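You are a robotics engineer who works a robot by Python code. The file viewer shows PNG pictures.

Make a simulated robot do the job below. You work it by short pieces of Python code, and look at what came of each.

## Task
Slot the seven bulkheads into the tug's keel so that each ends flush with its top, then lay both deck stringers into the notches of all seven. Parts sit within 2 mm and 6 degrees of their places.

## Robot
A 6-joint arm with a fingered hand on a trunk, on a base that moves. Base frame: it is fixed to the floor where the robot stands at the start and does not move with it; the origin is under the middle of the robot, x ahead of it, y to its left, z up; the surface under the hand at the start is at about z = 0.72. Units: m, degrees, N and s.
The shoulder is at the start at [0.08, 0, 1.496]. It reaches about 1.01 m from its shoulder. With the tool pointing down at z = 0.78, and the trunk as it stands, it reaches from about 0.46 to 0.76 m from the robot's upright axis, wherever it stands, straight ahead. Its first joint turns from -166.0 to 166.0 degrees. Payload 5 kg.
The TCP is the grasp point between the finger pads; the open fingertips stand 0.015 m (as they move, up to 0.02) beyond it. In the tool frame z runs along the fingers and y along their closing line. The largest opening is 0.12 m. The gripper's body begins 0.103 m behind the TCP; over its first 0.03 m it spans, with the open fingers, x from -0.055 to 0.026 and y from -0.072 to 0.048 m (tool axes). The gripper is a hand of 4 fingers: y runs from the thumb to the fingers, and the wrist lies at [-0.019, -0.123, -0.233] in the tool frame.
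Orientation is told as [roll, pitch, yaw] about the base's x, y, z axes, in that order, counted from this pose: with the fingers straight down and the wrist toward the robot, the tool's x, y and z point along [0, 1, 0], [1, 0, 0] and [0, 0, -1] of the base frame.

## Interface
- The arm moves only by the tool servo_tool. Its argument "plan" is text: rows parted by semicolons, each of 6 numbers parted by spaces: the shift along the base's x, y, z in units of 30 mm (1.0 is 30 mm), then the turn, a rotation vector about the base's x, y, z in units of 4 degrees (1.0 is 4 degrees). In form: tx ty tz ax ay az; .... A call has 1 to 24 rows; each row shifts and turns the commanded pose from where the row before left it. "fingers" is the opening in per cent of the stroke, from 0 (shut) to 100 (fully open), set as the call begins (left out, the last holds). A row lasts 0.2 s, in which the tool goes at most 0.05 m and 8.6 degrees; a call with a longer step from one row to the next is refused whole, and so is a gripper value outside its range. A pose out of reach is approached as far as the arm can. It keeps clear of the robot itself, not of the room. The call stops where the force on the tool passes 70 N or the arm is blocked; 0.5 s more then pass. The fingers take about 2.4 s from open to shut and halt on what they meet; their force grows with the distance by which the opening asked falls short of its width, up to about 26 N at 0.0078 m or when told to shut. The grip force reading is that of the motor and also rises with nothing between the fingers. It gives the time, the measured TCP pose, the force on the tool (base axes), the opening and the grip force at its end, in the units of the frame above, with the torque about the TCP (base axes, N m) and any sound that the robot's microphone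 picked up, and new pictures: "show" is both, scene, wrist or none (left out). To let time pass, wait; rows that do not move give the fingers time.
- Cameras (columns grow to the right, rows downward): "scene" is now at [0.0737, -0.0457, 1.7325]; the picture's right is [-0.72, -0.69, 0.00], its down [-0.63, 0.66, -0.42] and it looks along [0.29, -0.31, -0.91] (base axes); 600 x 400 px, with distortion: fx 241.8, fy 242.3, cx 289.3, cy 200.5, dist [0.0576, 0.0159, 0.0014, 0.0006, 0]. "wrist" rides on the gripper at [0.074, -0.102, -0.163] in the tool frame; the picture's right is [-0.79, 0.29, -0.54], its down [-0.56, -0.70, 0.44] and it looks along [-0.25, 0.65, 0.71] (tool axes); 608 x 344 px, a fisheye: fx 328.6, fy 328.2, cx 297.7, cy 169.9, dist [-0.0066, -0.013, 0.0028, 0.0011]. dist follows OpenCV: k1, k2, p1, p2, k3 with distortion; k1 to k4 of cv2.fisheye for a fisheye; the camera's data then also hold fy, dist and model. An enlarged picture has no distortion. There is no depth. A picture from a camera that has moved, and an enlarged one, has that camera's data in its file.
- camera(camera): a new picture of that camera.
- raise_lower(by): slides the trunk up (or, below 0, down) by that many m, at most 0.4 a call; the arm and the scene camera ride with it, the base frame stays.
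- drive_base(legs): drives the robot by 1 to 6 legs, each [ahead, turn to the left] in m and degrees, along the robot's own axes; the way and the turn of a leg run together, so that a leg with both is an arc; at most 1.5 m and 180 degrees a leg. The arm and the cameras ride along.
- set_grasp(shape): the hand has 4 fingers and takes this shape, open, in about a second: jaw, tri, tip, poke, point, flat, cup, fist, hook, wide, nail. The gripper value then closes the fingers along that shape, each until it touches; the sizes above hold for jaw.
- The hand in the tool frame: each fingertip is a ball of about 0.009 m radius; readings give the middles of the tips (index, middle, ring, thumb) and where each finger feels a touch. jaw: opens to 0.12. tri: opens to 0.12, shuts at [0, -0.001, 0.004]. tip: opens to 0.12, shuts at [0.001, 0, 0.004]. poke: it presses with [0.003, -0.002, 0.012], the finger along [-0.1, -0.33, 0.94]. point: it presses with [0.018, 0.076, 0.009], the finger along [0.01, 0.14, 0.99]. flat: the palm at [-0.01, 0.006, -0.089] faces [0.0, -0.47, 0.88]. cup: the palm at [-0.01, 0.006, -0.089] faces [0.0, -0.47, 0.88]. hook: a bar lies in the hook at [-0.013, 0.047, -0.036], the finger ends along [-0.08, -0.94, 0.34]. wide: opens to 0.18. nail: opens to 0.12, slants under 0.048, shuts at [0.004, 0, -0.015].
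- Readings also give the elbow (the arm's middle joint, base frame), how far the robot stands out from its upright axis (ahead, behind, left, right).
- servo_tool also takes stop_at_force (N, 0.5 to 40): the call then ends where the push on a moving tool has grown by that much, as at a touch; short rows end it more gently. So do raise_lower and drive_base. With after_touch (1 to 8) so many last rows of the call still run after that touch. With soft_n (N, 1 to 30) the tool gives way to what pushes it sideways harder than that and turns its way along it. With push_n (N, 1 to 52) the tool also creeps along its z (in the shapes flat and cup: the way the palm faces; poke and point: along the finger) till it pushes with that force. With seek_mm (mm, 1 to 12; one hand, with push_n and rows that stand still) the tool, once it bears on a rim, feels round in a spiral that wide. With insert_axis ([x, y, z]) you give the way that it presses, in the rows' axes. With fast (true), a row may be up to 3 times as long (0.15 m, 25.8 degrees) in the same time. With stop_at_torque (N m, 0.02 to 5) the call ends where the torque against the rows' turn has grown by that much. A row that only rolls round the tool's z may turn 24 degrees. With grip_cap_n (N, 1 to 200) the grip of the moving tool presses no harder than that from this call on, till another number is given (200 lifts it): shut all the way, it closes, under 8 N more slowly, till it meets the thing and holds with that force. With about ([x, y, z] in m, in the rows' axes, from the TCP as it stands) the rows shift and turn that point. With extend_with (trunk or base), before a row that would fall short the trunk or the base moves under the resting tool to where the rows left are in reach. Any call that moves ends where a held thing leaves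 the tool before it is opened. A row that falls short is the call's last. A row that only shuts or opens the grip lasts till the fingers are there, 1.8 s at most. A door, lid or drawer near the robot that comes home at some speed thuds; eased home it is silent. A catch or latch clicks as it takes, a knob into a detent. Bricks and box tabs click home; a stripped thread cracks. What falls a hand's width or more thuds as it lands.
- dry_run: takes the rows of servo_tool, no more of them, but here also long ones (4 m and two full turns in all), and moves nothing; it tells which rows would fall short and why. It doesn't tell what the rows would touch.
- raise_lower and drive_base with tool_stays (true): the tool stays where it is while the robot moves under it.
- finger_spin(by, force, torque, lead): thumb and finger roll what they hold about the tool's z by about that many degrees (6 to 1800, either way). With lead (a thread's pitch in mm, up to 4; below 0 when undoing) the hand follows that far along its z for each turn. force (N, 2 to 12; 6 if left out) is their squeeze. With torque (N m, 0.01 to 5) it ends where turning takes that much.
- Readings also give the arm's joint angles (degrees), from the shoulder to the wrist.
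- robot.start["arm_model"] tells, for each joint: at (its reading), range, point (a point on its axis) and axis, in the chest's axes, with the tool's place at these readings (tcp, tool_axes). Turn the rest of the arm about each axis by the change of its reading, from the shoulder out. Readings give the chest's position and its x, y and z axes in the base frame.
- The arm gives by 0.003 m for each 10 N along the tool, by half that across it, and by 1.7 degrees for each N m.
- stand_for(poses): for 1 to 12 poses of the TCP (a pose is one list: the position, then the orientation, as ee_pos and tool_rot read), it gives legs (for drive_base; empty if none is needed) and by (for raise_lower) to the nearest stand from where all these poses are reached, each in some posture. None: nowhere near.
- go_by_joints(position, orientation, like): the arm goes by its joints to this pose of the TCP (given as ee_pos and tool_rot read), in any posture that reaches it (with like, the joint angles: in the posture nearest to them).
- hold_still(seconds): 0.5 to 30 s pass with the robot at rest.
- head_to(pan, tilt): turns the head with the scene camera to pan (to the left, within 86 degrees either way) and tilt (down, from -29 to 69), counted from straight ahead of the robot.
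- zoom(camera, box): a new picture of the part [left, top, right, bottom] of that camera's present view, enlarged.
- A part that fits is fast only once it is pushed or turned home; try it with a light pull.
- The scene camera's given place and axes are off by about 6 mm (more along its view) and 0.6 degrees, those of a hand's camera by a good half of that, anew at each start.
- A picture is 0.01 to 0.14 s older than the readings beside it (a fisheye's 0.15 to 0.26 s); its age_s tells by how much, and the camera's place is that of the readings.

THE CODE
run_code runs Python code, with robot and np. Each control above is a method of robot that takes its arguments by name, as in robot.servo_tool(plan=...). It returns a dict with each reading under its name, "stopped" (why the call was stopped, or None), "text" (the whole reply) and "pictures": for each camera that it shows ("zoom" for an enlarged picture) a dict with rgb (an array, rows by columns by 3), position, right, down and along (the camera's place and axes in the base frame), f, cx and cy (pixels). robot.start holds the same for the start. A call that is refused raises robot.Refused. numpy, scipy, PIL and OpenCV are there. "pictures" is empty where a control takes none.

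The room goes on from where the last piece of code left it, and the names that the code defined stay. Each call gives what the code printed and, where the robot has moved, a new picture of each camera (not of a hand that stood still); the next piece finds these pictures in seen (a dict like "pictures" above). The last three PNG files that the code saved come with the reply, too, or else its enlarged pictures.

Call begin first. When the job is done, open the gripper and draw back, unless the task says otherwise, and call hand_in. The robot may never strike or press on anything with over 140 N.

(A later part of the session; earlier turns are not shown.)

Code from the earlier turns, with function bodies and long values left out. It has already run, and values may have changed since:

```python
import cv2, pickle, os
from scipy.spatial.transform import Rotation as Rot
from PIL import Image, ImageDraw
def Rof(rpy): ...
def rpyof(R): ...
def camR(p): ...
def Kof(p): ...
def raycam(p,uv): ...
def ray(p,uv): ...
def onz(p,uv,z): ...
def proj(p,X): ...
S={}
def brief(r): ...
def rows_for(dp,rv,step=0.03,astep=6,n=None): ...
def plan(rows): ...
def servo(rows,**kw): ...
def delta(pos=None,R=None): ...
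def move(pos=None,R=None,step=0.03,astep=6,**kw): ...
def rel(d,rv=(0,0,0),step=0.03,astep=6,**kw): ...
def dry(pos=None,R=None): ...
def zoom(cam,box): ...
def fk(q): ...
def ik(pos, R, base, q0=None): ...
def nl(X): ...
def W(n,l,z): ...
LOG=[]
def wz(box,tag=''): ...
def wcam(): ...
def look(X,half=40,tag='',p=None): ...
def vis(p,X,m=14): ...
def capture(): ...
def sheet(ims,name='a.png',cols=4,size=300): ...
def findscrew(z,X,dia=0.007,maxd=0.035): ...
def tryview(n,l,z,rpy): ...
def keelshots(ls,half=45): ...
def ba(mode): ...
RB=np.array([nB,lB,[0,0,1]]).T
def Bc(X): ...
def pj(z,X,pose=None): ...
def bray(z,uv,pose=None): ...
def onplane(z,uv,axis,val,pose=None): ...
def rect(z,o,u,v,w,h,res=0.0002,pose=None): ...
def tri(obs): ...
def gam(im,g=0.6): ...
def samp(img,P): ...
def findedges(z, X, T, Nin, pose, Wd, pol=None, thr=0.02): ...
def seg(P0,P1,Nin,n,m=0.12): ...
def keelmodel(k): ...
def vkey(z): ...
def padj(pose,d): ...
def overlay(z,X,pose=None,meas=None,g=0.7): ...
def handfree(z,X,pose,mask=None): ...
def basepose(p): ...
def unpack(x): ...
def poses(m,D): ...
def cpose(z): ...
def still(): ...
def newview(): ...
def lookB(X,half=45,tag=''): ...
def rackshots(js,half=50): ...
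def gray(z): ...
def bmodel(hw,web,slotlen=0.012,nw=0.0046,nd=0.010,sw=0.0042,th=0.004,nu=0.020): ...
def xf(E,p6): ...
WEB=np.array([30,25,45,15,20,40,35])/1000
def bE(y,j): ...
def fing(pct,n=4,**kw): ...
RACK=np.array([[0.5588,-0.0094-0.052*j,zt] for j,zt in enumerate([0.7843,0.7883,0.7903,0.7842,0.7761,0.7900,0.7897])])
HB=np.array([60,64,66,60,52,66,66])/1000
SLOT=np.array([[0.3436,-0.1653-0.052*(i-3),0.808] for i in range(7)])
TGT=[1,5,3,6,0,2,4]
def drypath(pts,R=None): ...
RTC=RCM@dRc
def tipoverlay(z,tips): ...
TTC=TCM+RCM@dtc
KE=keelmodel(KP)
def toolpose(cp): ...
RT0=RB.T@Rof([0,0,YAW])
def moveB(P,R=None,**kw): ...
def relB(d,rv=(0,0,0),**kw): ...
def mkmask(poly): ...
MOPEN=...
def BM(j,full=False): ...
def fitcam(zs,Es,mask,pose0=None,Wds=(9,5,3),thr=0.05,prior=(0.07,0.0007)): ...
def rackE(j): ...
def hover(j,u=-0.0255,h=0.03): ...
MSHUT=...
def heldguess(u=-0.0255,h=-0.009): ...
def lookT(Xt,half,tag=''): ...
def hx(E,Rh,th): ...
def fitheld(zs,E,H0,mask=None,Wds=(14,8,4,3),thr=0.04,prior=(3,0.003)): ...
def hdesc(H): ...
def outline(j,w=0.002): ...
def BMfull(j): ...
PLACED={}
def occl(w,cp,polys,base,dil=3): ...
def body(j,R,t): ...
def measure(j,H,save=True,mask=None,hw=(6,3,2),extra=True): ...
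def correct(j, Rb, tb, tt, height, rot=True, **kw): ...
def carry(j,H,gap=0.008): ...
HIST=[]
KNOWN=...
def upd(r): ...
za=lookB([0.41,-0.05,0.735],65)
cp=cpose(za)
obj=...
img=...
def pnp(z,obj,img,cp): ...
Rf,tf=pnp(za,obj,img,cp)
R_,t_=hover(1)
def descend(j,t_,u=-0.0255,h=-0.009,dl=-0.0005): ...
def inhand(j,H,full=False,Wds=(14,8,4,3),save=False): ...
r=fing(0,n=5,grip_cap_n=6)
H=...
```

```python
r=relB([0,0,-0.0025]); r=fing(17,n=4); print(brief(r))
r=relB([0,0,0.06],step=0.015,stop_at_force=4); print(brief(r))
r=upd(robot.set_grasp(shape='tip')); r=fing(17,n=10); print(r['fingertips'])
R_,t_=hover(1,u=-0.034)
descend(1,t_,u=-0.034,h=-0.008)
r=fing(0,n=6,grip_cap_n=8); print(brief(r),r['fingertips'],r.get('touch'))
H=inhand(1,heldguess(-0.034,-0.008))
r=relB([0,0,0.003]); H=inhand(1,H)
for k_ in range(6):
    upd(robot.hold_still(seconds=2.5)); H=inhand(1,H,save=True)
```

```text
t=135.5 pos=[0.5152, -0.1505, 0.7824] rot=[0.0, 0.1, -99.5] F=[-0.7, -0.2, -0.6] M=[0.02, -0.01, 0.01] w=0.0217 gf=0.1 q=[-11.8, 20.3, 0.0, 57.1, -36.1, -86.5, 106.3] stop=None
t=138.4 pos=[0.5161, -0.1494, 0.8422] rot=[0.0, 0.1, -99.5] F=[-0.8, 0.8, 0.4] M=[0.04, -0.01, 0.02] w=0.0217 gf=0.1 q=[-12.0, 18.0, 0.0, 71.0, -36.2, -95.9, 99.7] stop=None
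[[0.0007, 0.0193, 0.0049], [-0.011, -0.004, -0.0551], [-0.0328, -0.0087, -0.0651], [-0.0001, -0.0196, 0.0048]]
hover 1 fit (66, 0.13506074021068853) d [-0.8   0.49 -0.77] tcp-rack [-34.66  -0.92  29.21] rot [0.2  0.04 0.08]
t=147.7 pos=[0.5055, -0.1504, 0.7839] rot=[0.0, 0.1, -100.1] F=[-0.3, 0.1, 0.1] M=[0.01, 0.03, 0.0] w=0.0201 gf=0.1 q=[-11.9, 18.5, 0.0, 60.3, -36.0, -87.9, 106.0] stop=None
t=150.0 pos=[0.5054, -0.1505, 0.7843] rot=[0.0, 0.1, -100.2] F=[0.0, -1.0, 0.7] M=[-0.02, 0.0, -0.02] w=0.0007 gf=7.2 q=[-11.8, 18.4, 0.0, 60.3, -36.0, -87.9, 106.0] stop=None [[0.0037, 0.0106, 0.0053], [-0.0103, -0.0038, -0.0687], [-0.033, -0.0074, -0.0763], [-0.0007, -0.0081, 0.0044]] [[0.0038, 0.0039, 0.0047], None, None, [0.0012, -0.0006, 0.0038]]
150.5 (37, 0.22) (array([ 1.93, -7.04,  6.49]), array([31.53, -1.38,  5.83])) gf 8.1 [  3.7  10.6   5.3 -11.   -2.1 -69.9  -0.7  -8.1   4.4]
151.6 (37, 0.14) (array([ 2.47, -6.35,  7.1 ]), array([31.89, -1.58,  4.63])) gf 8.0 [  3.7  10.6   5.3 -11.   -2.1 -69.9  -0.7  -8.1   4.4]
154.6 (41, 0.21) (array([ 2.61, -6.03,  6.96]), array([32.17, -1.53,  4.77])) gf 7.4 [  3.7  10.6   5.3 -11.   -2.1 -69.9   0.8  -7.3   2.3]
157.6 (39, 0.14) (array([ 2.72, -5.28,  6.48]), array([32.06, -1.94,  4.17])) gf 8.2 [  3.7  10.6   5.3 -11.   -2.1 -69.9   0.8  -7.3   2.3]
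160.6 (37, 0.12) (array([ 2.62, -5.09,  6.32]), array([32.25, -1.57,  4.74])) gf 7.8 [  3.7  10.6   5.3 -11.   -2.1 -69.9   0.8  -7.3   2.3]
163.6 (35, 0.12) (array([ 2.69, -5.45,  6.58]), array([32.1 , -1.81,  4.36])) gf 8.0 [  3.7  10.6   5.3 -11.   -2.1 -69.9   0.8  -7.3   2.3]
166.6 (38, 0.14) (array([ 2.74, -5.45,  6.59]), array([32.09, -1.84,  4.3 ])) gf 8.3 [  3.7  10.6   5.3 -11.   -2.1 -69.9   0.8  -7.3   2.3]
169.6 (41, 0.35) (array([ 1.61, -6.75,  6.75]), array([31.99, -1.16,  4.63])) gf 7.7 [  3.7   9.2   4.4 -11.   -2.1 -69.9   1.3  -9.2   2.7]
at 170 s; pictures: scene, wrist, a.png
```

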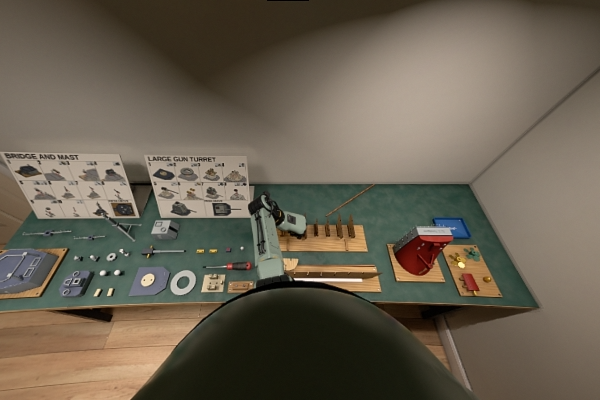

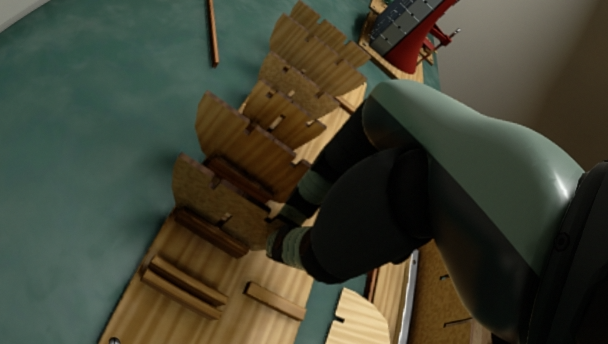

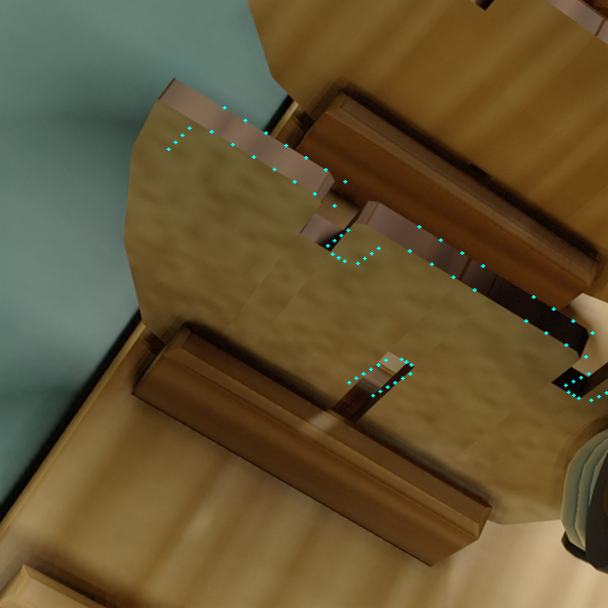

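```python
def escore(z,Ex,cp,mask,Wd=2):
    ok,uv,nn,b_=findedges(z,Ex[:,:3],Ex[:,3:6],Ex[:,6:9],cp,Wd,None,0.04); hf=handfree(z,Ex[:,:3],cp,mask)
    e=np.abs(np.sum((pj(z,Ex[:,:3],cp)-uv)*nn,1)); return int((ok&hf&(e<0.8)).sum())
def fitheld_ms(z,E,H0,mask=None,ntry=14,sr=3,st=0.003,good=0.8):
    mask=MSHUT if mask is None else mask
    rs=np.random.RandomState(0); best=None
    for k_ in range(ntry):
        Hs=H0 if k_==0 else (H0[0]@Rot.from_rotvec(rs.randn(3)*sr,degrees=True).as_matrix(),H0[1]+rs.randn(3)*st)
        try: Hn,q=fitheld([z],E,Hs,mask,Wds=(6,3,2) if k_==0 else (22,14,8,4,2),prior=(4,0.004))
        except Exception as e: continue
        Ex=hx(E,*Hn); sc=escore(z,Ex,(RTC,TTC),mask); uv=pj(z,Ex[:,:3],(RTC,TTC))
        nv=int((handfree(z,Ex[:,:3],(RTC,TTC),mask)&(uv.min(1)>7)&(uv.max(1)<600)).sum())
        if best is None or sc>best[0]: best=(sc,nv,Hn)
        if sc>good*nv and sc>35: break
    return best[2],(best[0],best[1])
Hh=heldguess(-0.034,-0.008)
for z in LOG[-8:]:
    Hh,q=fitheld_ms(z,BM(1),Hh); print(q,hdesc(Hh)[1::2])
Image.fromarray(overlay(z,hx(BM(1),*Hh)[:,:3],(RTC,TTC))).save('a.png')
```

```text
(62, 71) (array([1.45, 0.6 , 1.35]), array([36.23, -0.31,  7.27]))
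(61, 71) (array([1.9 , 2.35, 1.29]), array([36.67, -0.58,  5.84]))
(61, 70) (array([1.98, 2.57, 1.19]), array([36.91, -0.6 ,  5.88]))
(63, 70) (array([1.98, 2.57, 1.19]), array([36.9 , -0.6 ,  5.88]))
(62, 70) (array([1.96, 2.58, 1.18]), array([36.88, -0.51,  6.04]))
(60, 70) (array([1.95, 2.58, 1.18]), array([36.91, -0.61,  5.86]))
(63, 70) (array([1.96, 2.6 , 1.17]), array([36.92, -0.59,  5.89]))
(63, 70) (array([0.91, 1.51, 1.34]), array([36.62,  0.56,  7.06]))
at 170 s; pictures: a.png
```

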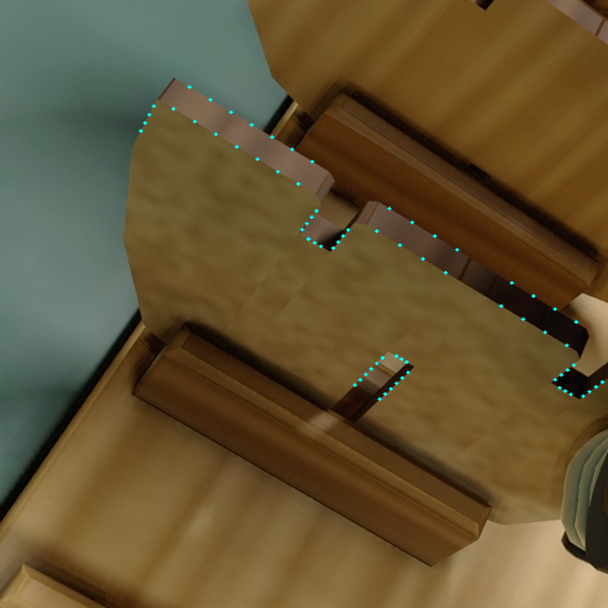

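```python
r=relB([0,0,-0.002]); r=fing(17,n=4); print(brief(r))
r=relB([0,0,0.06],step=0.015,stop_at_force=4); print(brief(r))
r=upd(robot.set_grasp(shape='tri')); r=fing(17,n=10); print(r['fingertips'])
def hover(j,u=-0.0265,h=0.03):
    P=RACK[j]+[u,0,h]; c=Bc(S['p'])
    if np.linalg.norm(c[:2]-P[:2])>0.02: moveB([P[0],P[1],max(c[2],0.85)],RT0)
    moveB(P,RT0); p=newview()
    z=lookB(RACK[j]+[0.01,0,-0.015],55); Rt,tt=toolpose(cpose(z))
    Hh,q=fitheld_ms(z,BM(j),(Rt.T,Rt.T@(RACK[j]-tt)),MOPEN)
    print('hover',j,q,hdesc(Hh)[1::2],'plate at',((tt+Rt@Hh[1]-RACK[j])*1000).round(1))
    return Hh
def grab(j,Hh,u=-0.0265,h=-0.013,dl=-0.0005,cap=8):
    d=RT0@Hh[1]+[u,dl,h]
    if np.linalg.norm(d[:2])>0.0007: relB([d[0],d[1],0]); d[:2]=0
    r=relB(d,step=0.008,stop_at_force=3); print(brief(r))
    if r['stopped']: raise RuntimeError('touch')
    r=fing(0,n=6,grip_cap_n=cap); print(brief(r),r.get('touch'))
    return heldguess(u,h)
def inhand(j,H,full=True,save=True):
    newview(); z=lookT(H[1]+H[0]@np.array([0.016,0,-0.022]),62)
    E=BMfull(j) if full else BM(j)
    H,q=fitheld_ms(z,E,H,good=0.7); r=S['r']
    print(r['clock'],q[:2],hdesc(H)[1::2],'gf',r['gripper_force'],'touch',[t is not None for t in r.get('touch',[])])
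    if save: Image.fromarray(overlay(z,hx(E,*H)[:,:3],(RTC,TTC))).save('a.png')
    S['zh']=z
    return H
Hh=hover(1); H=grab(1,Hh); H=inhand(1,H,False)
r=relB([0,0,0.02],step=0.005,stop_at_force=6); print(brief(r))
H=inhand(1,H)
for k_ in range(3):
    upd(robot.hold_still(seconds=1.5)); H=inhand(1,H)
```

```text
t=172.2 pos=[0.5063, -0.1518, 0.7844] rot=[0.0, 0.2, -100.0] F=[-0.2, 0.4, 0.3] M=[-0.01, 0.04, -0.01] w=0.0203 gf=0.1 q=[-11.8, 18.6, 0.0, 60.2, -36.0, -87.9, 105.9] stop=None
t=175.1 pos=[0.505, -0.1502, 0.845] rot=[0.0, 0.2, -100.0] F=[-0.7, -1.0, -0.2] M=[0.01, -0.01, 0.04] w=0.0203 gf=0.0 q=[-11.7, 16.3, 0.0, 74.1, -36.3, -97.2, 99.0] stop=None
[[0.0102, 0.0191, 0.0049], [-0.0108, 0.0184, 0.0045], [-0.0334, -0.0093, -0.0644], [-0.0003, -0.0202, 0.0021]]
hover 1 (60, 69) (array([0.34, 0.02, 0.61]), array([ 26.25,   1.31, -30.58])) plate at [ 0.5  0.5 -0.1]
t=184.2 pos=[0.5139, -0.151, 0.778] rot=[-0.1, -0.4, -99.7] F=[-0.9, -0.2, 0.2] M=[-0.03, 0.06, 0.0] w=0.0207 gf=0.1 q=[-12.0, 20.5, 0.0, 55.8, -36.6, -85.9, 107.1] stop=None
t=186.8 pos=[0.5138, -0.1512, 0.7783] rot=[0.0, -0.4, -99.7] F=[-0.6, -0.6, -0.6] M=[-0.04, 0.01, -0.01] w=0.0029 gf=7.8 q=[-12.0, 20.5, 0.0, 55.9, -36.6, -85.9, 107.1] stop=None [[0.012, 0.0006, 0.0051], [-0.0113, 0.0006, 0.0058], None, [0.0003, -0.0038, 0.0008]]
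187.3 (48, 59) (array([-3.15,  0.13, -0.01]), array([26.99,  3.77, 14.11])) gf 8.1 touch [True, True, False, True]
t=188.5 pos=[0.5142, -0.15, 0.7974] rot=[0.0, -0.2, -99.5] F=[2.0, 0.5, -0.3] M=[-0.01, -0.02, 0.0] w=0.0029 gf=7.8 q=[-12.0, 19.4, 0.0, 61.1, -36.5, -89.2, 104.7] stop=None
189.0 (65, 91) (array([ 0.34, -0.17,  0.93]), array([26.81,  3.03, 14.31])) gf 7.8 touch [True, True, False, True]
191.0 (68, 91) (array([ 0.23, -0.05,  1.06]), array([27.04,  2.75, 13.43])) gf 8.1 touch [True, True, False, True]
193.0 (64, 91) (array([ 0.23, -0.04,  1.04]), array([27.02,  2.89, 13.63])) gf 7.7 touch [True, True, False, True]
195.1 (64, 91) (array([0.39, 0.1 , 0.41]), array([27.31,  2.25, 13.3 ])) gf 7.8 touch [True, True, False, True]
at 195 s; pictures: scene, wrist, a.png
```

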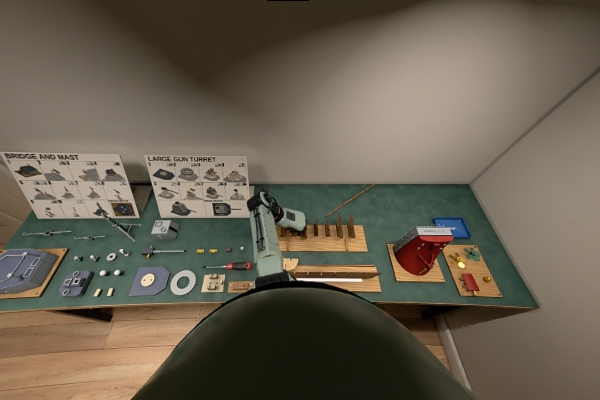

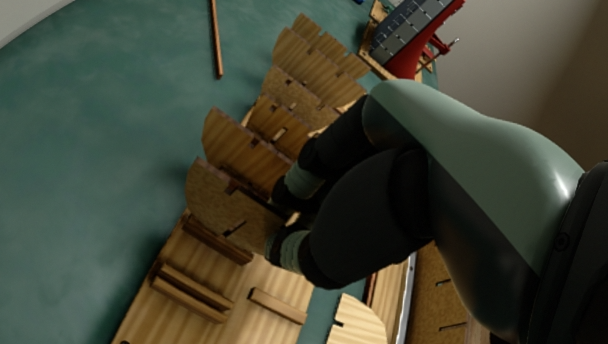

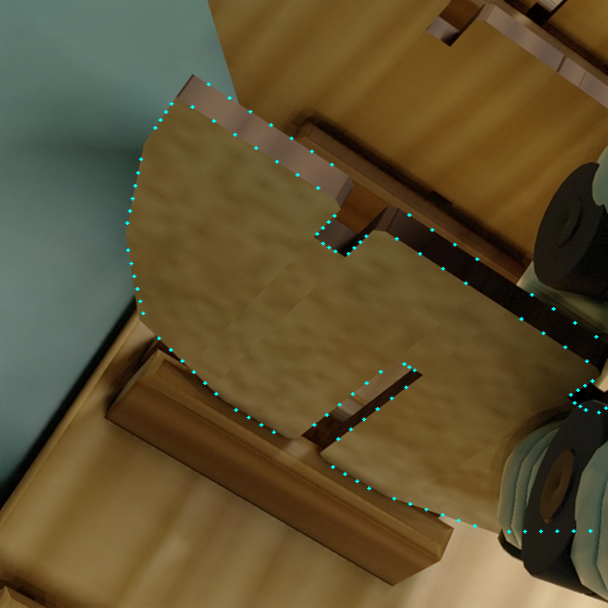

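```python
def holding():
    t=S['r'].get('touch'); return bool(t) and t[3] is not None and (t[0] is not None or t[1] is not None)
def path(P,R=None,leg=0.06,step=0.012,check=True):
    dp,rv=delta(RB@np.array(P,float),None if R is None else RB@R)
    n=int(max(1,np.ceil(np.linalg.norm(dp)/leg),np.ceil(np.linalg.norm(rv)/30)))
    for k_ in range(n):
        r=rel(dp/n,rv/n,step=step,astep=3)
        if r['stopped'] or (check and not holding()): print(r['text']); raise RuntimeError('lost or stopped')
    return r
def carry(j,H,gap=0.008):
    Rt=H[0].T; P=SLOT[TGT[j]]+[0,0,HB[j]+gap]-Rt@H[1]
    c=Bc(S['p']); zz=P[2]+0.014
    print(drypath([[c[0],c[1],zz],[P[0],P[1],zz],P],RB@Rt))
    path([c[0],c[1],zz]); path([P[0]+0.09,P[1],zz],Rt)
    H=inhand(j,H); Rt=H[0].T; P=SLOT[TGT[j]]+[0,0,HB[j]+gap]-Rt@H[1]
    path([P[0],P[1],zz],Rt); still(); path(P,Rt,step=0.006)
    return H
def measure(j,H,save=True,extra=True):
    mask=MSHUT; i=TGT[j]; p=newview()
    if not holding(): print(S['r']['text']); raise RuntimeError('lost')
    zh=lookT(H[1]+H[0]@np.array([0.016,0,-0.022]),62)
    H,q=fitheld_ms(zh,BMfull(j),H,mask,good=0.65)
    cp=cpose(p); Rt,tt=toolpose(cp)
    zs=[zh,lookB(SLOT[i]+[0,0.035,-0.015],50)]
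    if extra: zs.append(lookB(SLOT[i]+[0,-0.075,-0.02],45))
    m_=occl(p,cp,[body(j,Rt@H[0],Rt@H[1]+tt)]+[body(k,np.eye(3),SLOT[TGT[k]]) for k in PLACED],mask)
    cp,d,q2=fitcam(zs,[KE],m_,Wds=(10,5,3),thr=0.08); Rt,tt=toolpose(cp)
    Rb,tb=Rt@H[0],Rt@H[1]+tt
    rv=Rot.from_matrix(Rb).as_rotvec(degrees=True); bot=tb+Rb@np.array([0,0,-HB[j]]); wb=tb+Rb@np.array([0,0,-WEB[j]])
    print('held',q[:2],hdesc(H)[1::2],'keel',q2[0],round(q2[1],2),'d',(d[3:]*1000).round(1),'F',S['r'].get('mean force'))
    print('  rot',rv.round(2),'top',((tb-SLOT[i])*1000).round(2),'web',((wb-SLOT[i])*1000).round(2),'bottom',((bot-SLOT[i])*1000).round(2))
    if save:
        vis_=lambda z:KE[handfree(z,KE[:,:3],cp,m_),:3]
        sheet([overlay(z,np.vstack([vis_(z),hx(BMfull(j),Rb,tb)[:,:3]]),cp) for z in zs],cols=3,size=500)
    return H,Rb,tb,tt
H=carry(1,H)
H,Rb,tb,tt=measure(1,H)
```

```text
every row is in reach
204.7 (66, 91) (array([1.1 , 0.  , 1.01]), array([27.14,  2.1 , 13.18])) gf 8.6 touch [True, True, False, True]
held (60, 90) (array([5.45, 1.67, 0.42]), array([27.4 ,  0.24, 12.25])) keel 84 0.23 d [-0.9  0.3  0.5] F [0.12, 0.08, -0.09]
  rot [ 4.32  1.62 -0.31] top [-0.68 -2.65 71.07] web [-1.38 -0.76 46.15] bottom [-2.47  2.17  7.28]
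at 209 s; pictures: scene, wrist, a.png
```

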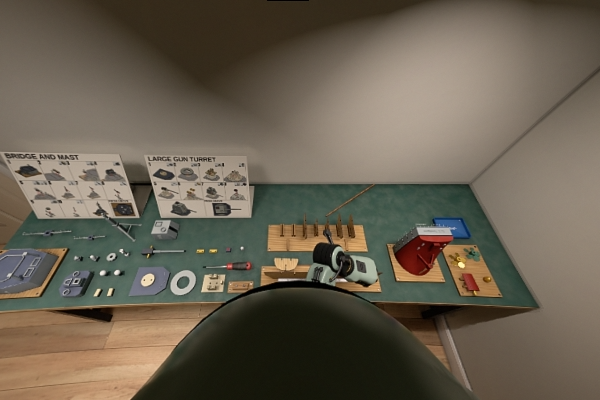

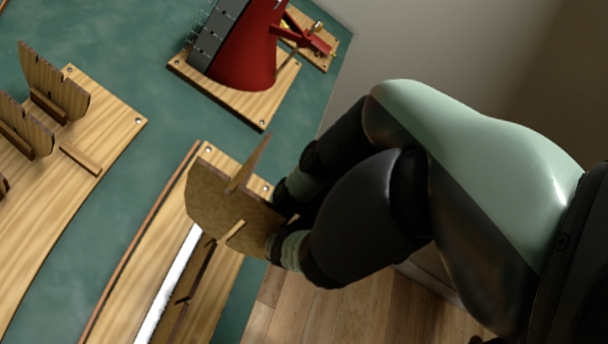

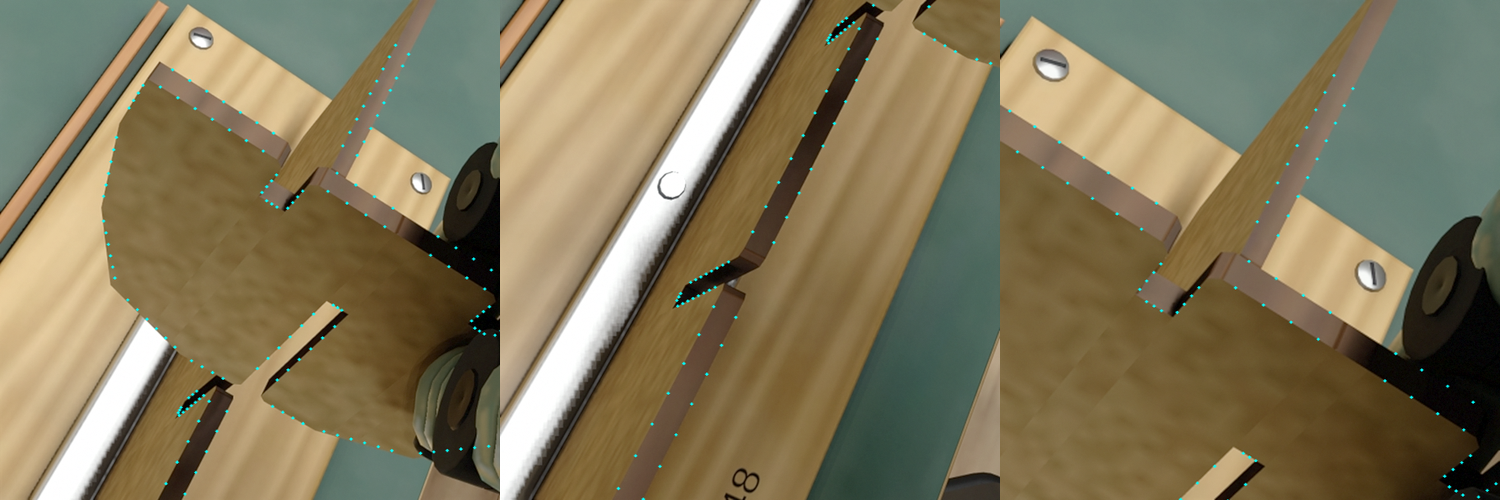

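```python
r=correct(1,Rb,tb,tt,HB[1]+0.004); 
H,Rb,tb,tt=measure(1,H,extra=False)
```

```text
held (63, 90) (array([6.15, 1.65, 0.82]), array([27.25,  0.18, 12.03])) keel 75 0.18 d [-1.3  0.   0.1] F [-0.08, 0.13, -0.09]
  rot [ 1.14 -0.1   0.58] top [-0.36  0.37 68.41] web [-0.32  0.87 43.42] bottom [-0.25  1.65  4.43]
at 210 s; pictures: scene, wrist, a.png
```

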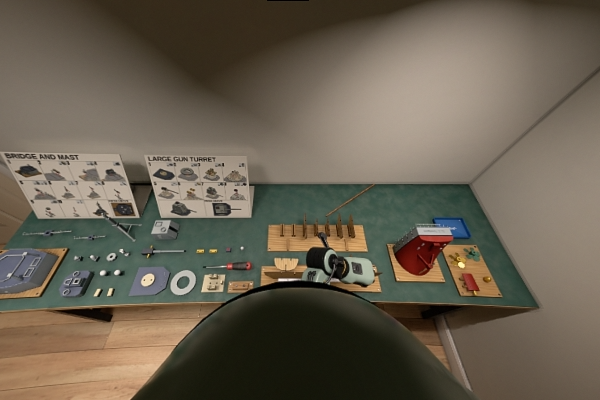

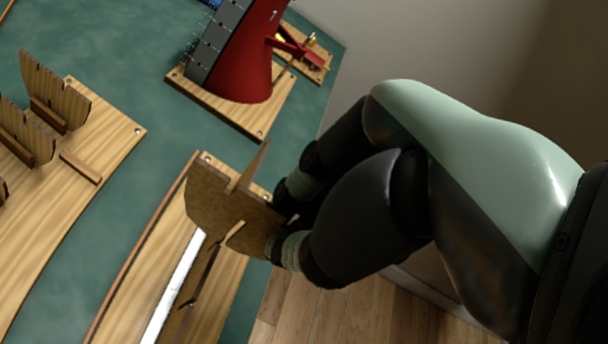

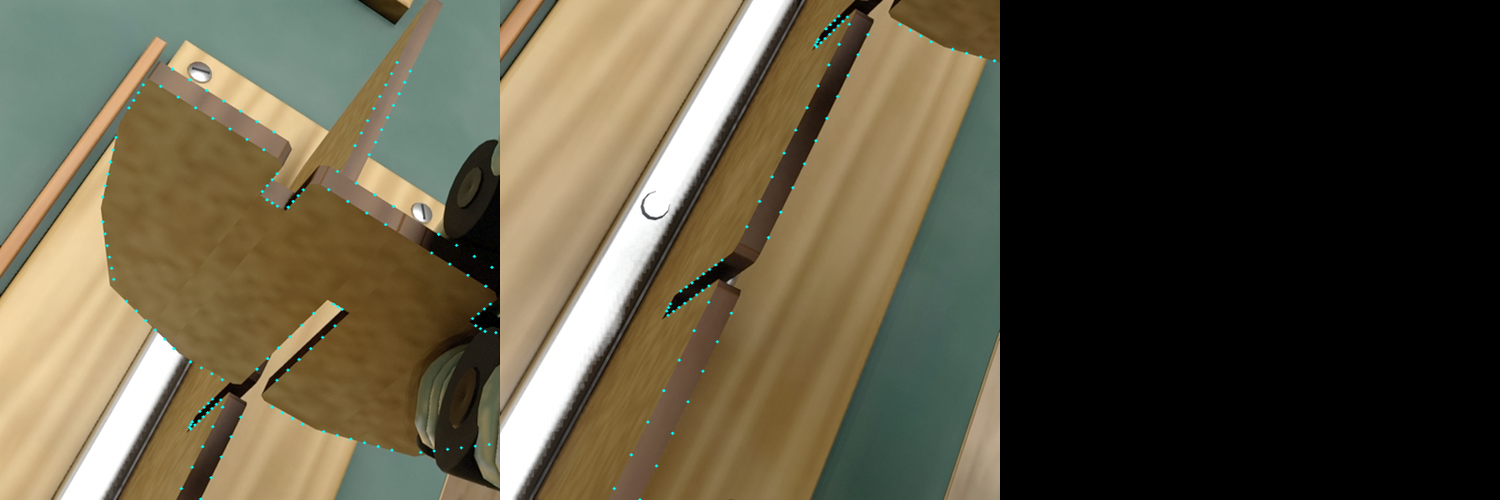

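```python
r=correct(1,Rb,tb,tt,HB[1]+0.003)
r=relB([0,0,-(HB[1]-WEB[1])],step=0.005,stop_at_force=3); print(brief(r))
H,Rb,tb,tt=measure(1,H,extra=False)
```

```text
!! 212.8 stopped in row 8: the force on the tool changed by as much as was asked; the commanded pose now lies on the row's line, as far along as the tool got {'stopped in row 8': "the force on the tool changed by as much as was asked; the commanded pose now lies on the row's line, as far along as the tool got"}
t=212.8 pos=[0.2664, -0.3195, 0.836] rot=[1.6, -6.3, -101.1] F=[-0.7, -0.1, 0.5] M=[0.03, 0.04, 0.01] w=0.0002 gf=8.3 q=[17.0, -13.2, 0.0, 103.3, -41.8, -77.7, 78.9] stop=stopped in row 8: the force on the tool changed by as much as was asked; the commanded pose now lies on the row's line, as far along as the tool got
held (57, 88) (array([5.73, 0.71, 2.73]), array([26.38,  1.45, 14.2 ])) keel 54 0.21 d [-0.1 -0.4  0. ] F [-0.26, 0.21, -0.11]
  rot [-0.62 -0.73  1.61] top [-0.42  1.98 39.8 ] web [-0.1   1.72 14.8 ] bottom [  0.4    1.3  -24.19]
at 213 s; pictures: scene, wrist, a.png
```

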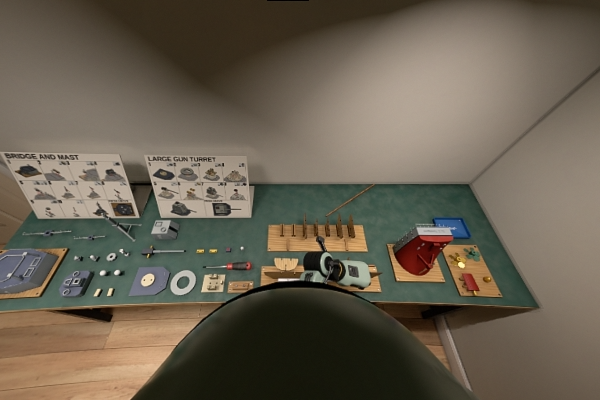

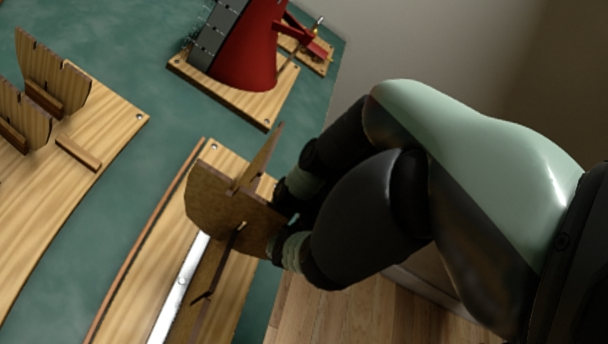

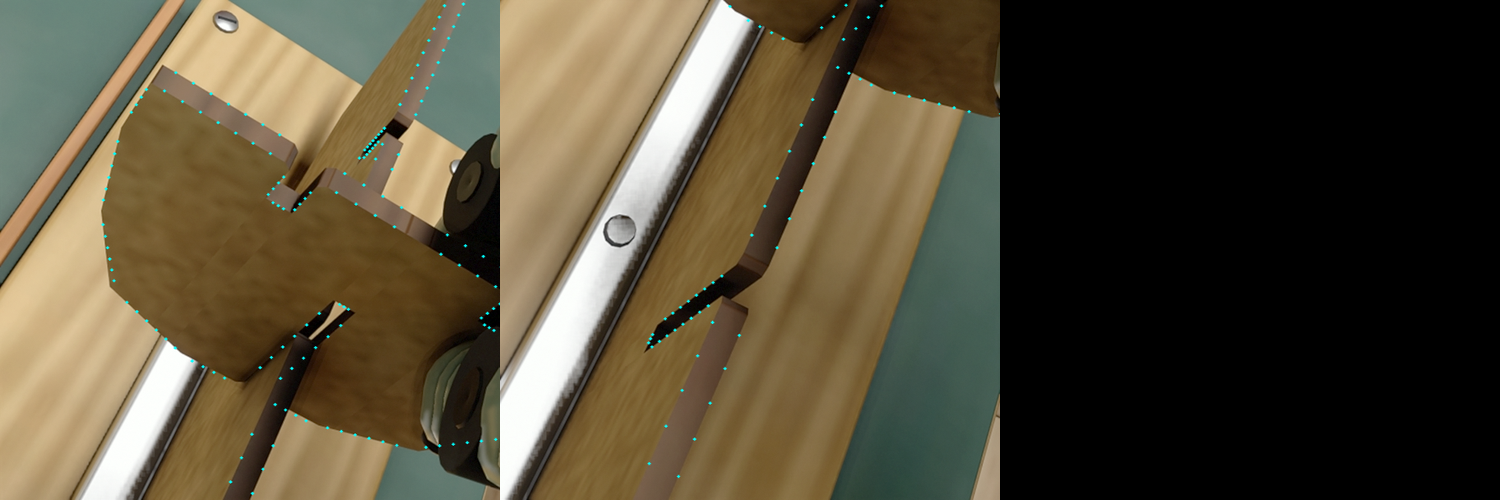

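```python
r=relB([-0.0003,0,-0.009],step=0.003,stop_at_force=5); print(brief(r))
H,Rb,tb,tt=measure(1,H,extra=False)
if tb[2]-SLOT[5,2]<0.034:
    r=correct(1,Rb,tb,tt,WEB[1]+0.003); print(brief(r))
    H,Rb,tb,tt=measure(1,H,extra=False)
```

```text
!! 214.5 stopped in row 3: the force on the tool changed by as much as was asked; the commanded pose now lies on the row's line, as far along as the tool got {'stopped in row 3': "the force on the tool changed by as much as was asked; the commanded pose now lies on the row's line, as far along as the tool got"}
t=214.5 pos=[0.2664, -0.3205, 0.8328] rot=[1.6, -6.3, -101.1] F=[0.3, -0.3, -0.2] M=[-0.02, -0.04, -0.04] w=0.0006 gf=7.7 q=[17.0, -13.1, 0.0, 102.8, -41.9, -77.4, 79.2] stop=stopped in row 3: the force on the tool changed by as much as was asked; the commanded pose now lies on the row's line, as far along as the tool got
held (58, 89) (array([6.03, 2.06, 2.82]), array([26.88,  1.61, 13.17])) keel 64 0.2 d [-0.2  0.3  0.6] F [0.34, 0.24, -0.14]
  rot [-0.31  0.52  1.65] top [ 0.44  1.74 35.82] web [ 0.21  1.6  10.82] bottom [ -0.14   1.38 -28.18]
at 215 s; pictures: scene, wrist, a.png
```

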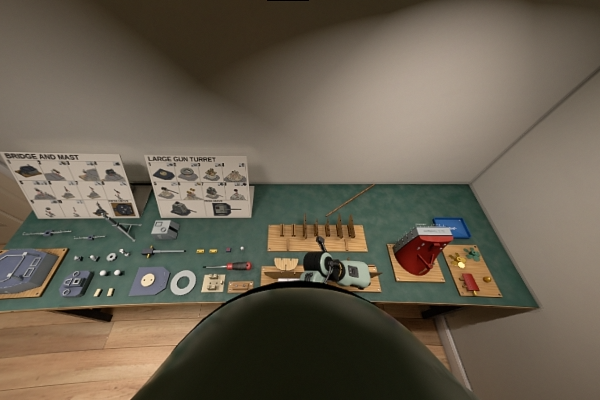

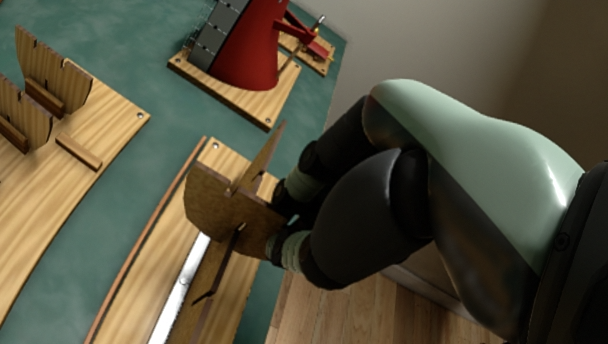

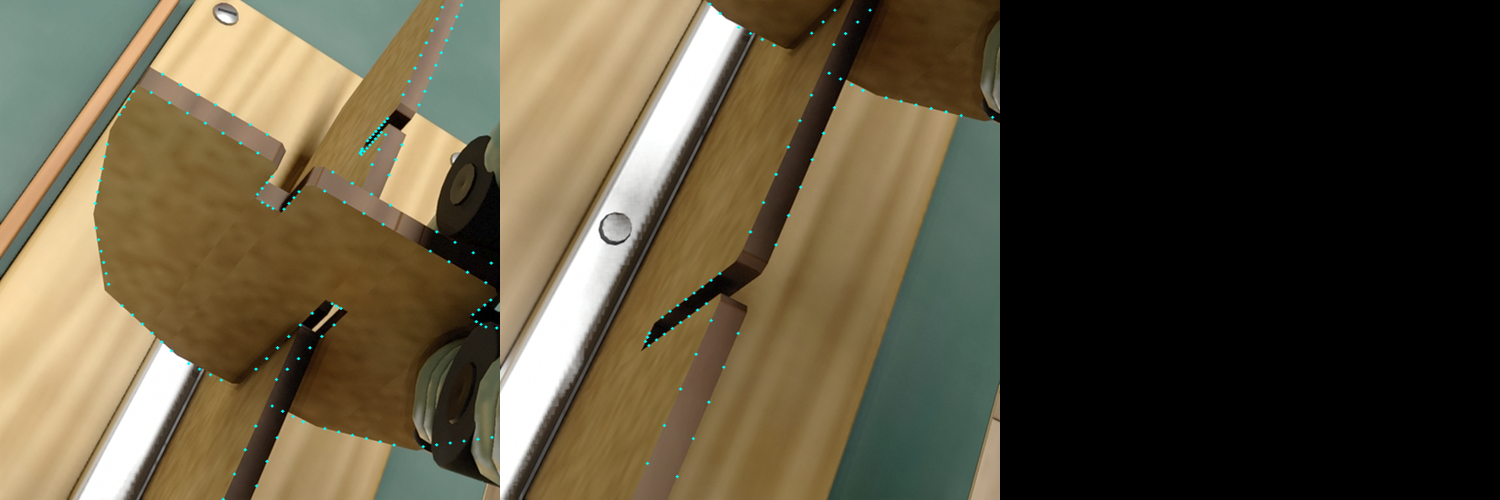

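```python
def upd(r):
    S['r']=r; S['p']=np.array(r['ee_pos'],float); S['R']=Rof(r['tool_rot']); HIST.append({k:v for k,v in r.items() if k!='pictures'})
    ex={k:v for k,v in r.items() if k not in KNOWN and not k.startswith('stopped')}
    if ex or r['stopped']: print('  !!',r['clock'],(r['stopped'] or '')[:90],ex)
    return r
def brief(r):
    return f"t={r['clock']} B={(Bc(r['ee_pos'])*1000).round(1)} rot={r['tool_rot']} F={r['force']} M={r['moment']} w={r['grip_width']} gf={r['gripper_force']}"
r=correct(1,Rb,tb,tt,WEB[1]+0.004,step=0.003,stop_at_force=9); print(brief(r))
H,Rb,tb,tt=measure(1,H,extra=False)
```

```text
t=216.0 B=[ 317.5 -271.8  826.1] rot=[1.7, -6.3, -102.6] F=[0.7, -0.1, -0.8] M=[0.01, 0.01, -0.03] w=0.0005 gf=8.4
held (59, 89) (array([6.41, 2.31, 3.12]), array([26.92,  1.72, 13.15])) keel 60 0.19 d [-0.3 -0.5  0.6] F [0.52, -0.04, 0.09]
  rot [0.13 0.7  0.41] top [ 0.66 -0.6  28.99] web [ 0.36 -0.55  3.99] bottom [ -0.12  -0.46 -35.01]
at 217 s; pictures: scene, wrist, a.png
```

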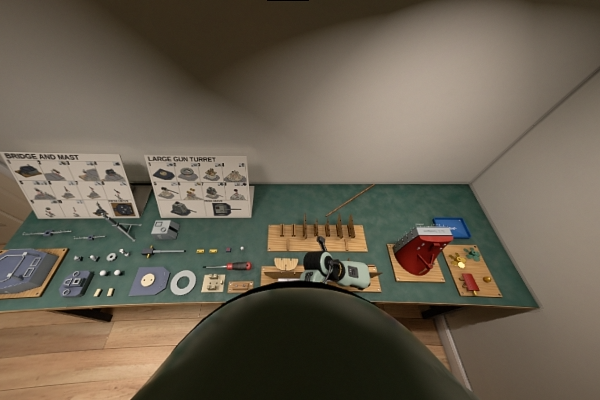

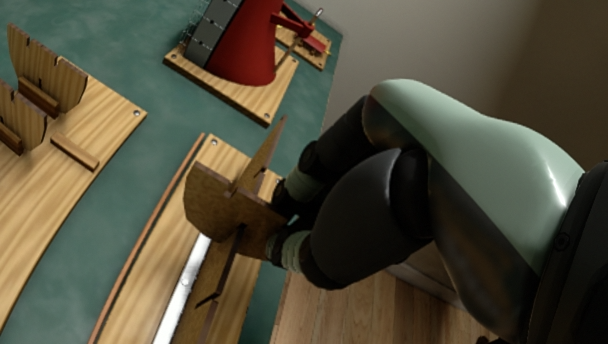

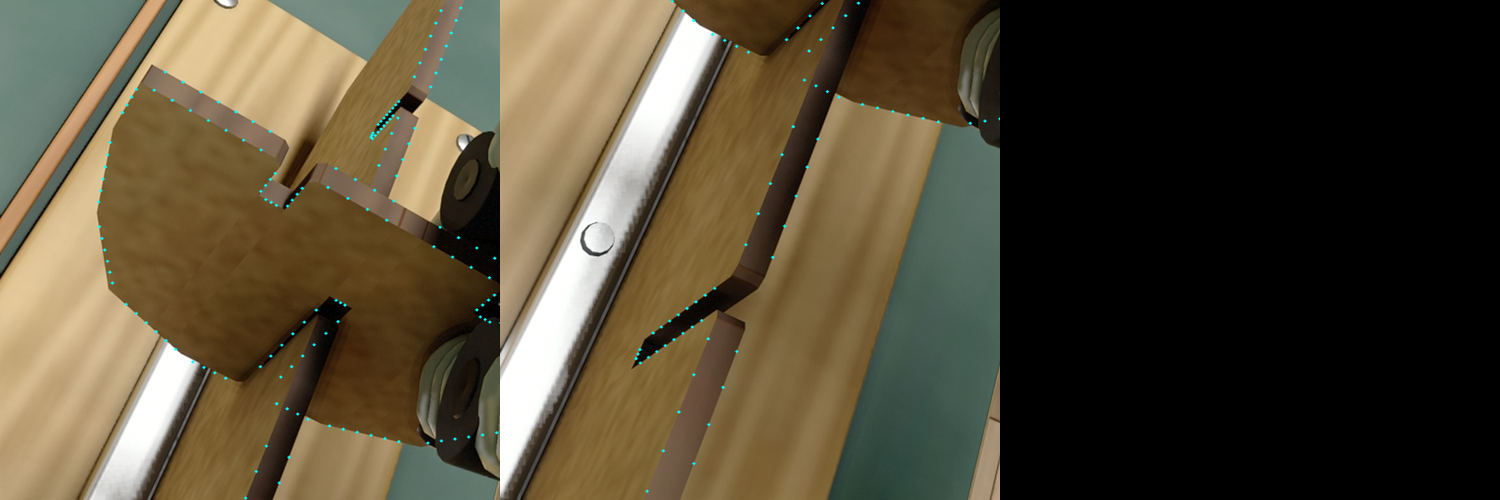

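```python
r=correct(1,Rb,tb,tt,WEB[1]+0.003)
r=relB([0,0,-0.016],step=0.003,stop_at_force=9); print(brief(r))
H,Rb,tb,tt=measure(1,H,extra=False)
```

```text
t=218.4 B=[ 317.5 -271.6  808. ] rot=[2.7, -6.3, -103.1] F=[-0.4, 0.6, -0.6] M=[0.02, 0.0, 0.02] w=0.0 gf=8.0
held (55, 89) (array([6.61, 2.11, 2.06]), array([27.08,  1.68, 13.33])) keel 50 0.14 d [-0.9  0.1  0.7] F [0.04, 0.3, -0.11]
  rot [ 0.36 -0.53 -1.09] top [-0.46 -0.01 12.36] web [ -0.23   0.14 -12.64] bottom [  0.14   0.38 -51.63]
at 219 s; pictures: scene, wrist, a.png
```

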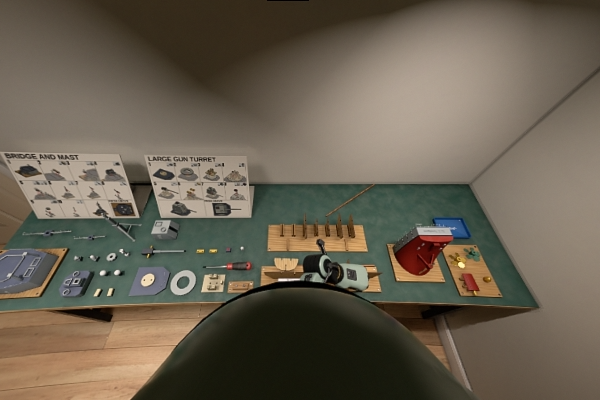

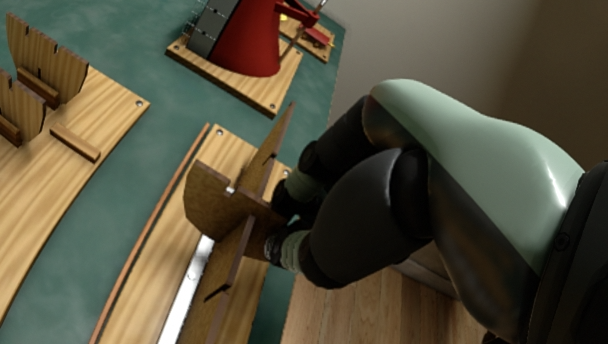

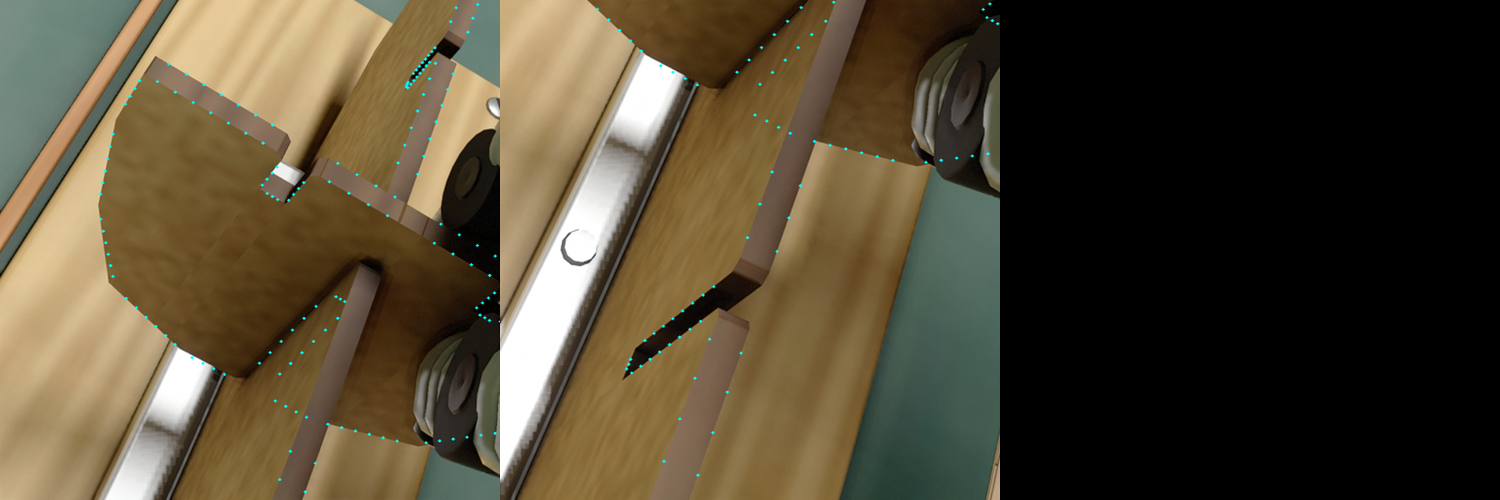

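```python
r=relB([0.0002,0,-0.0135],step=0.003,stop_at_force=7); print(brief(r))
H,Rb,tb,tt=measure(1,H,extra=False)
```

```text
t=220.2 B=[ 317.8 -272.6  796.4] rot=[2.7, -6.3, -103.1] F=[-0.5, 1.2, 4.3] M=[0.06, 0.03, 0.01] w=0.0 gf=8.0
held (55, 89) (array([6.79, 1.99, 3.17]), array([26.97,  1.88, 13.65])) keel 39 0.16 d [-0.8  0.1 -0. ] F [-0.07, 1.02, 3.51]
  rot [ 0.42 -0.64  0.03] top [-0.47 -0.21  0.16] web [ -0.19  -0.03 -24.84] bottom [  0.25   0.25 -63.83]
at 221 s; pictures: scene, wrist, a.png
```

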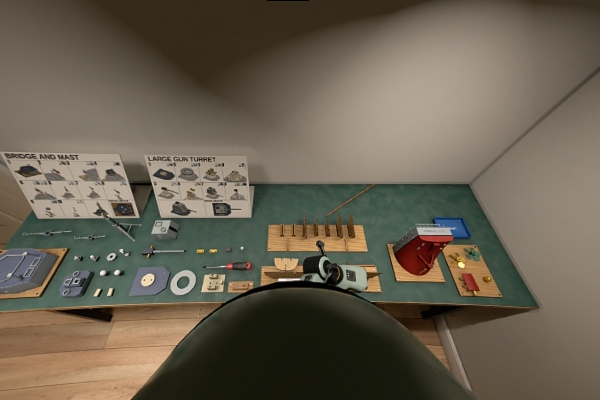

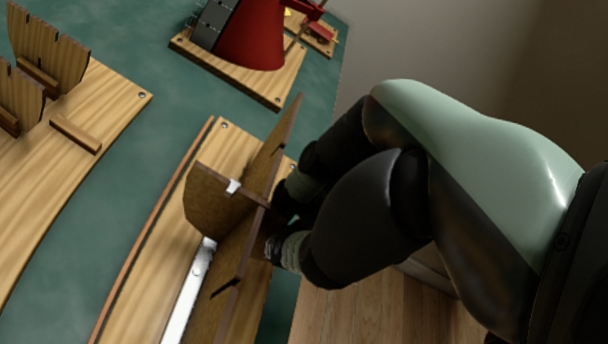

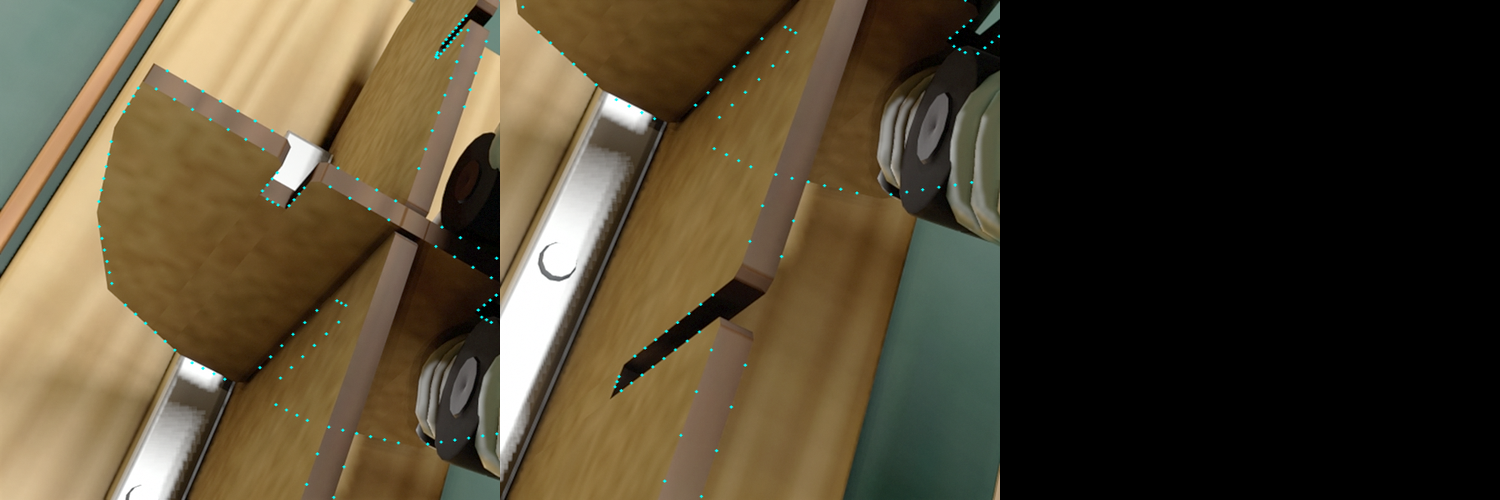

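```python
def release(j):
    r=fing(16,n=4); r=relB([0,0,0.035],step=0.008,stop_at_force=4); print(brief(r)); PLACED[j]=True
    r=relB([0,0,0.025],step=0.02)
release(1)
def pick(j,u=-0.0265,h=-0.013):
    c=Bc(S['p']); P=RACK[j]+[u,0,0]
    moveB([P[0],P[1],0.86],RT0)
    Hh=hover(j,u); H=grab(j,Hh,u,h)
    r=relB([0,0,0.02],step=0.005,stop_at_force=7); print(brief(r))
    if r['stopped']: raise RuntimeError('stopped')
    return inhand(j,H)
H=pick(6)
```

```text
t=224.5 B=[ 317.4 -269.3  831.6] rot=[2.7, -6.2, -103.2] F=[0.1, 0.7, 0.3] M=[-0.01, -0.02, 0.02] w=0.0197 gf=0.0
hover 6 (63, 71) (array([0.16, 0.02, 0.1 ]), array([ 28.18,   1.94, -30.8 ])) plate at [-0.4  0.6  0.1]
t=231.3 B=[ 533.2 -320.9  779.8] rot=[0.0, -0.1, -99.8] F=[0.1, -0.1, -1.5] M=[-0.01, 0.02, -0.03] w=0.0197 gf=0.0
t=233.7 B=[ 533.3 -321.2  779.5] rot=[0.0, -0.2, -99.7] F=[-0.5, -0.8, 0.7] M=[0.0, -0.01, 0.03] w=0.0005 gf=8.4 [[0.0111, 0.002, 0.0041], [-0.0107, 0.0006, 0.0056], None, [-0.0002, -0.0031, 0.0027]]
t=234.8 B=[ 532.4 -321.7  799.3] rot=[0.0, -0.1, -99.9] F=[-0.6, -0.2, -0.5] M=[-0.01, 0.0, 0.04] w=0.0001 gf=7.8
235.4 (67, 86) (array([ 0.98, -0.07, -3.99]), array([25.85, -1.02, 12.88])) gf 7.9 touch [True, True, False, True]
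at 235 s; pictures: scene, wrist, a.png
```

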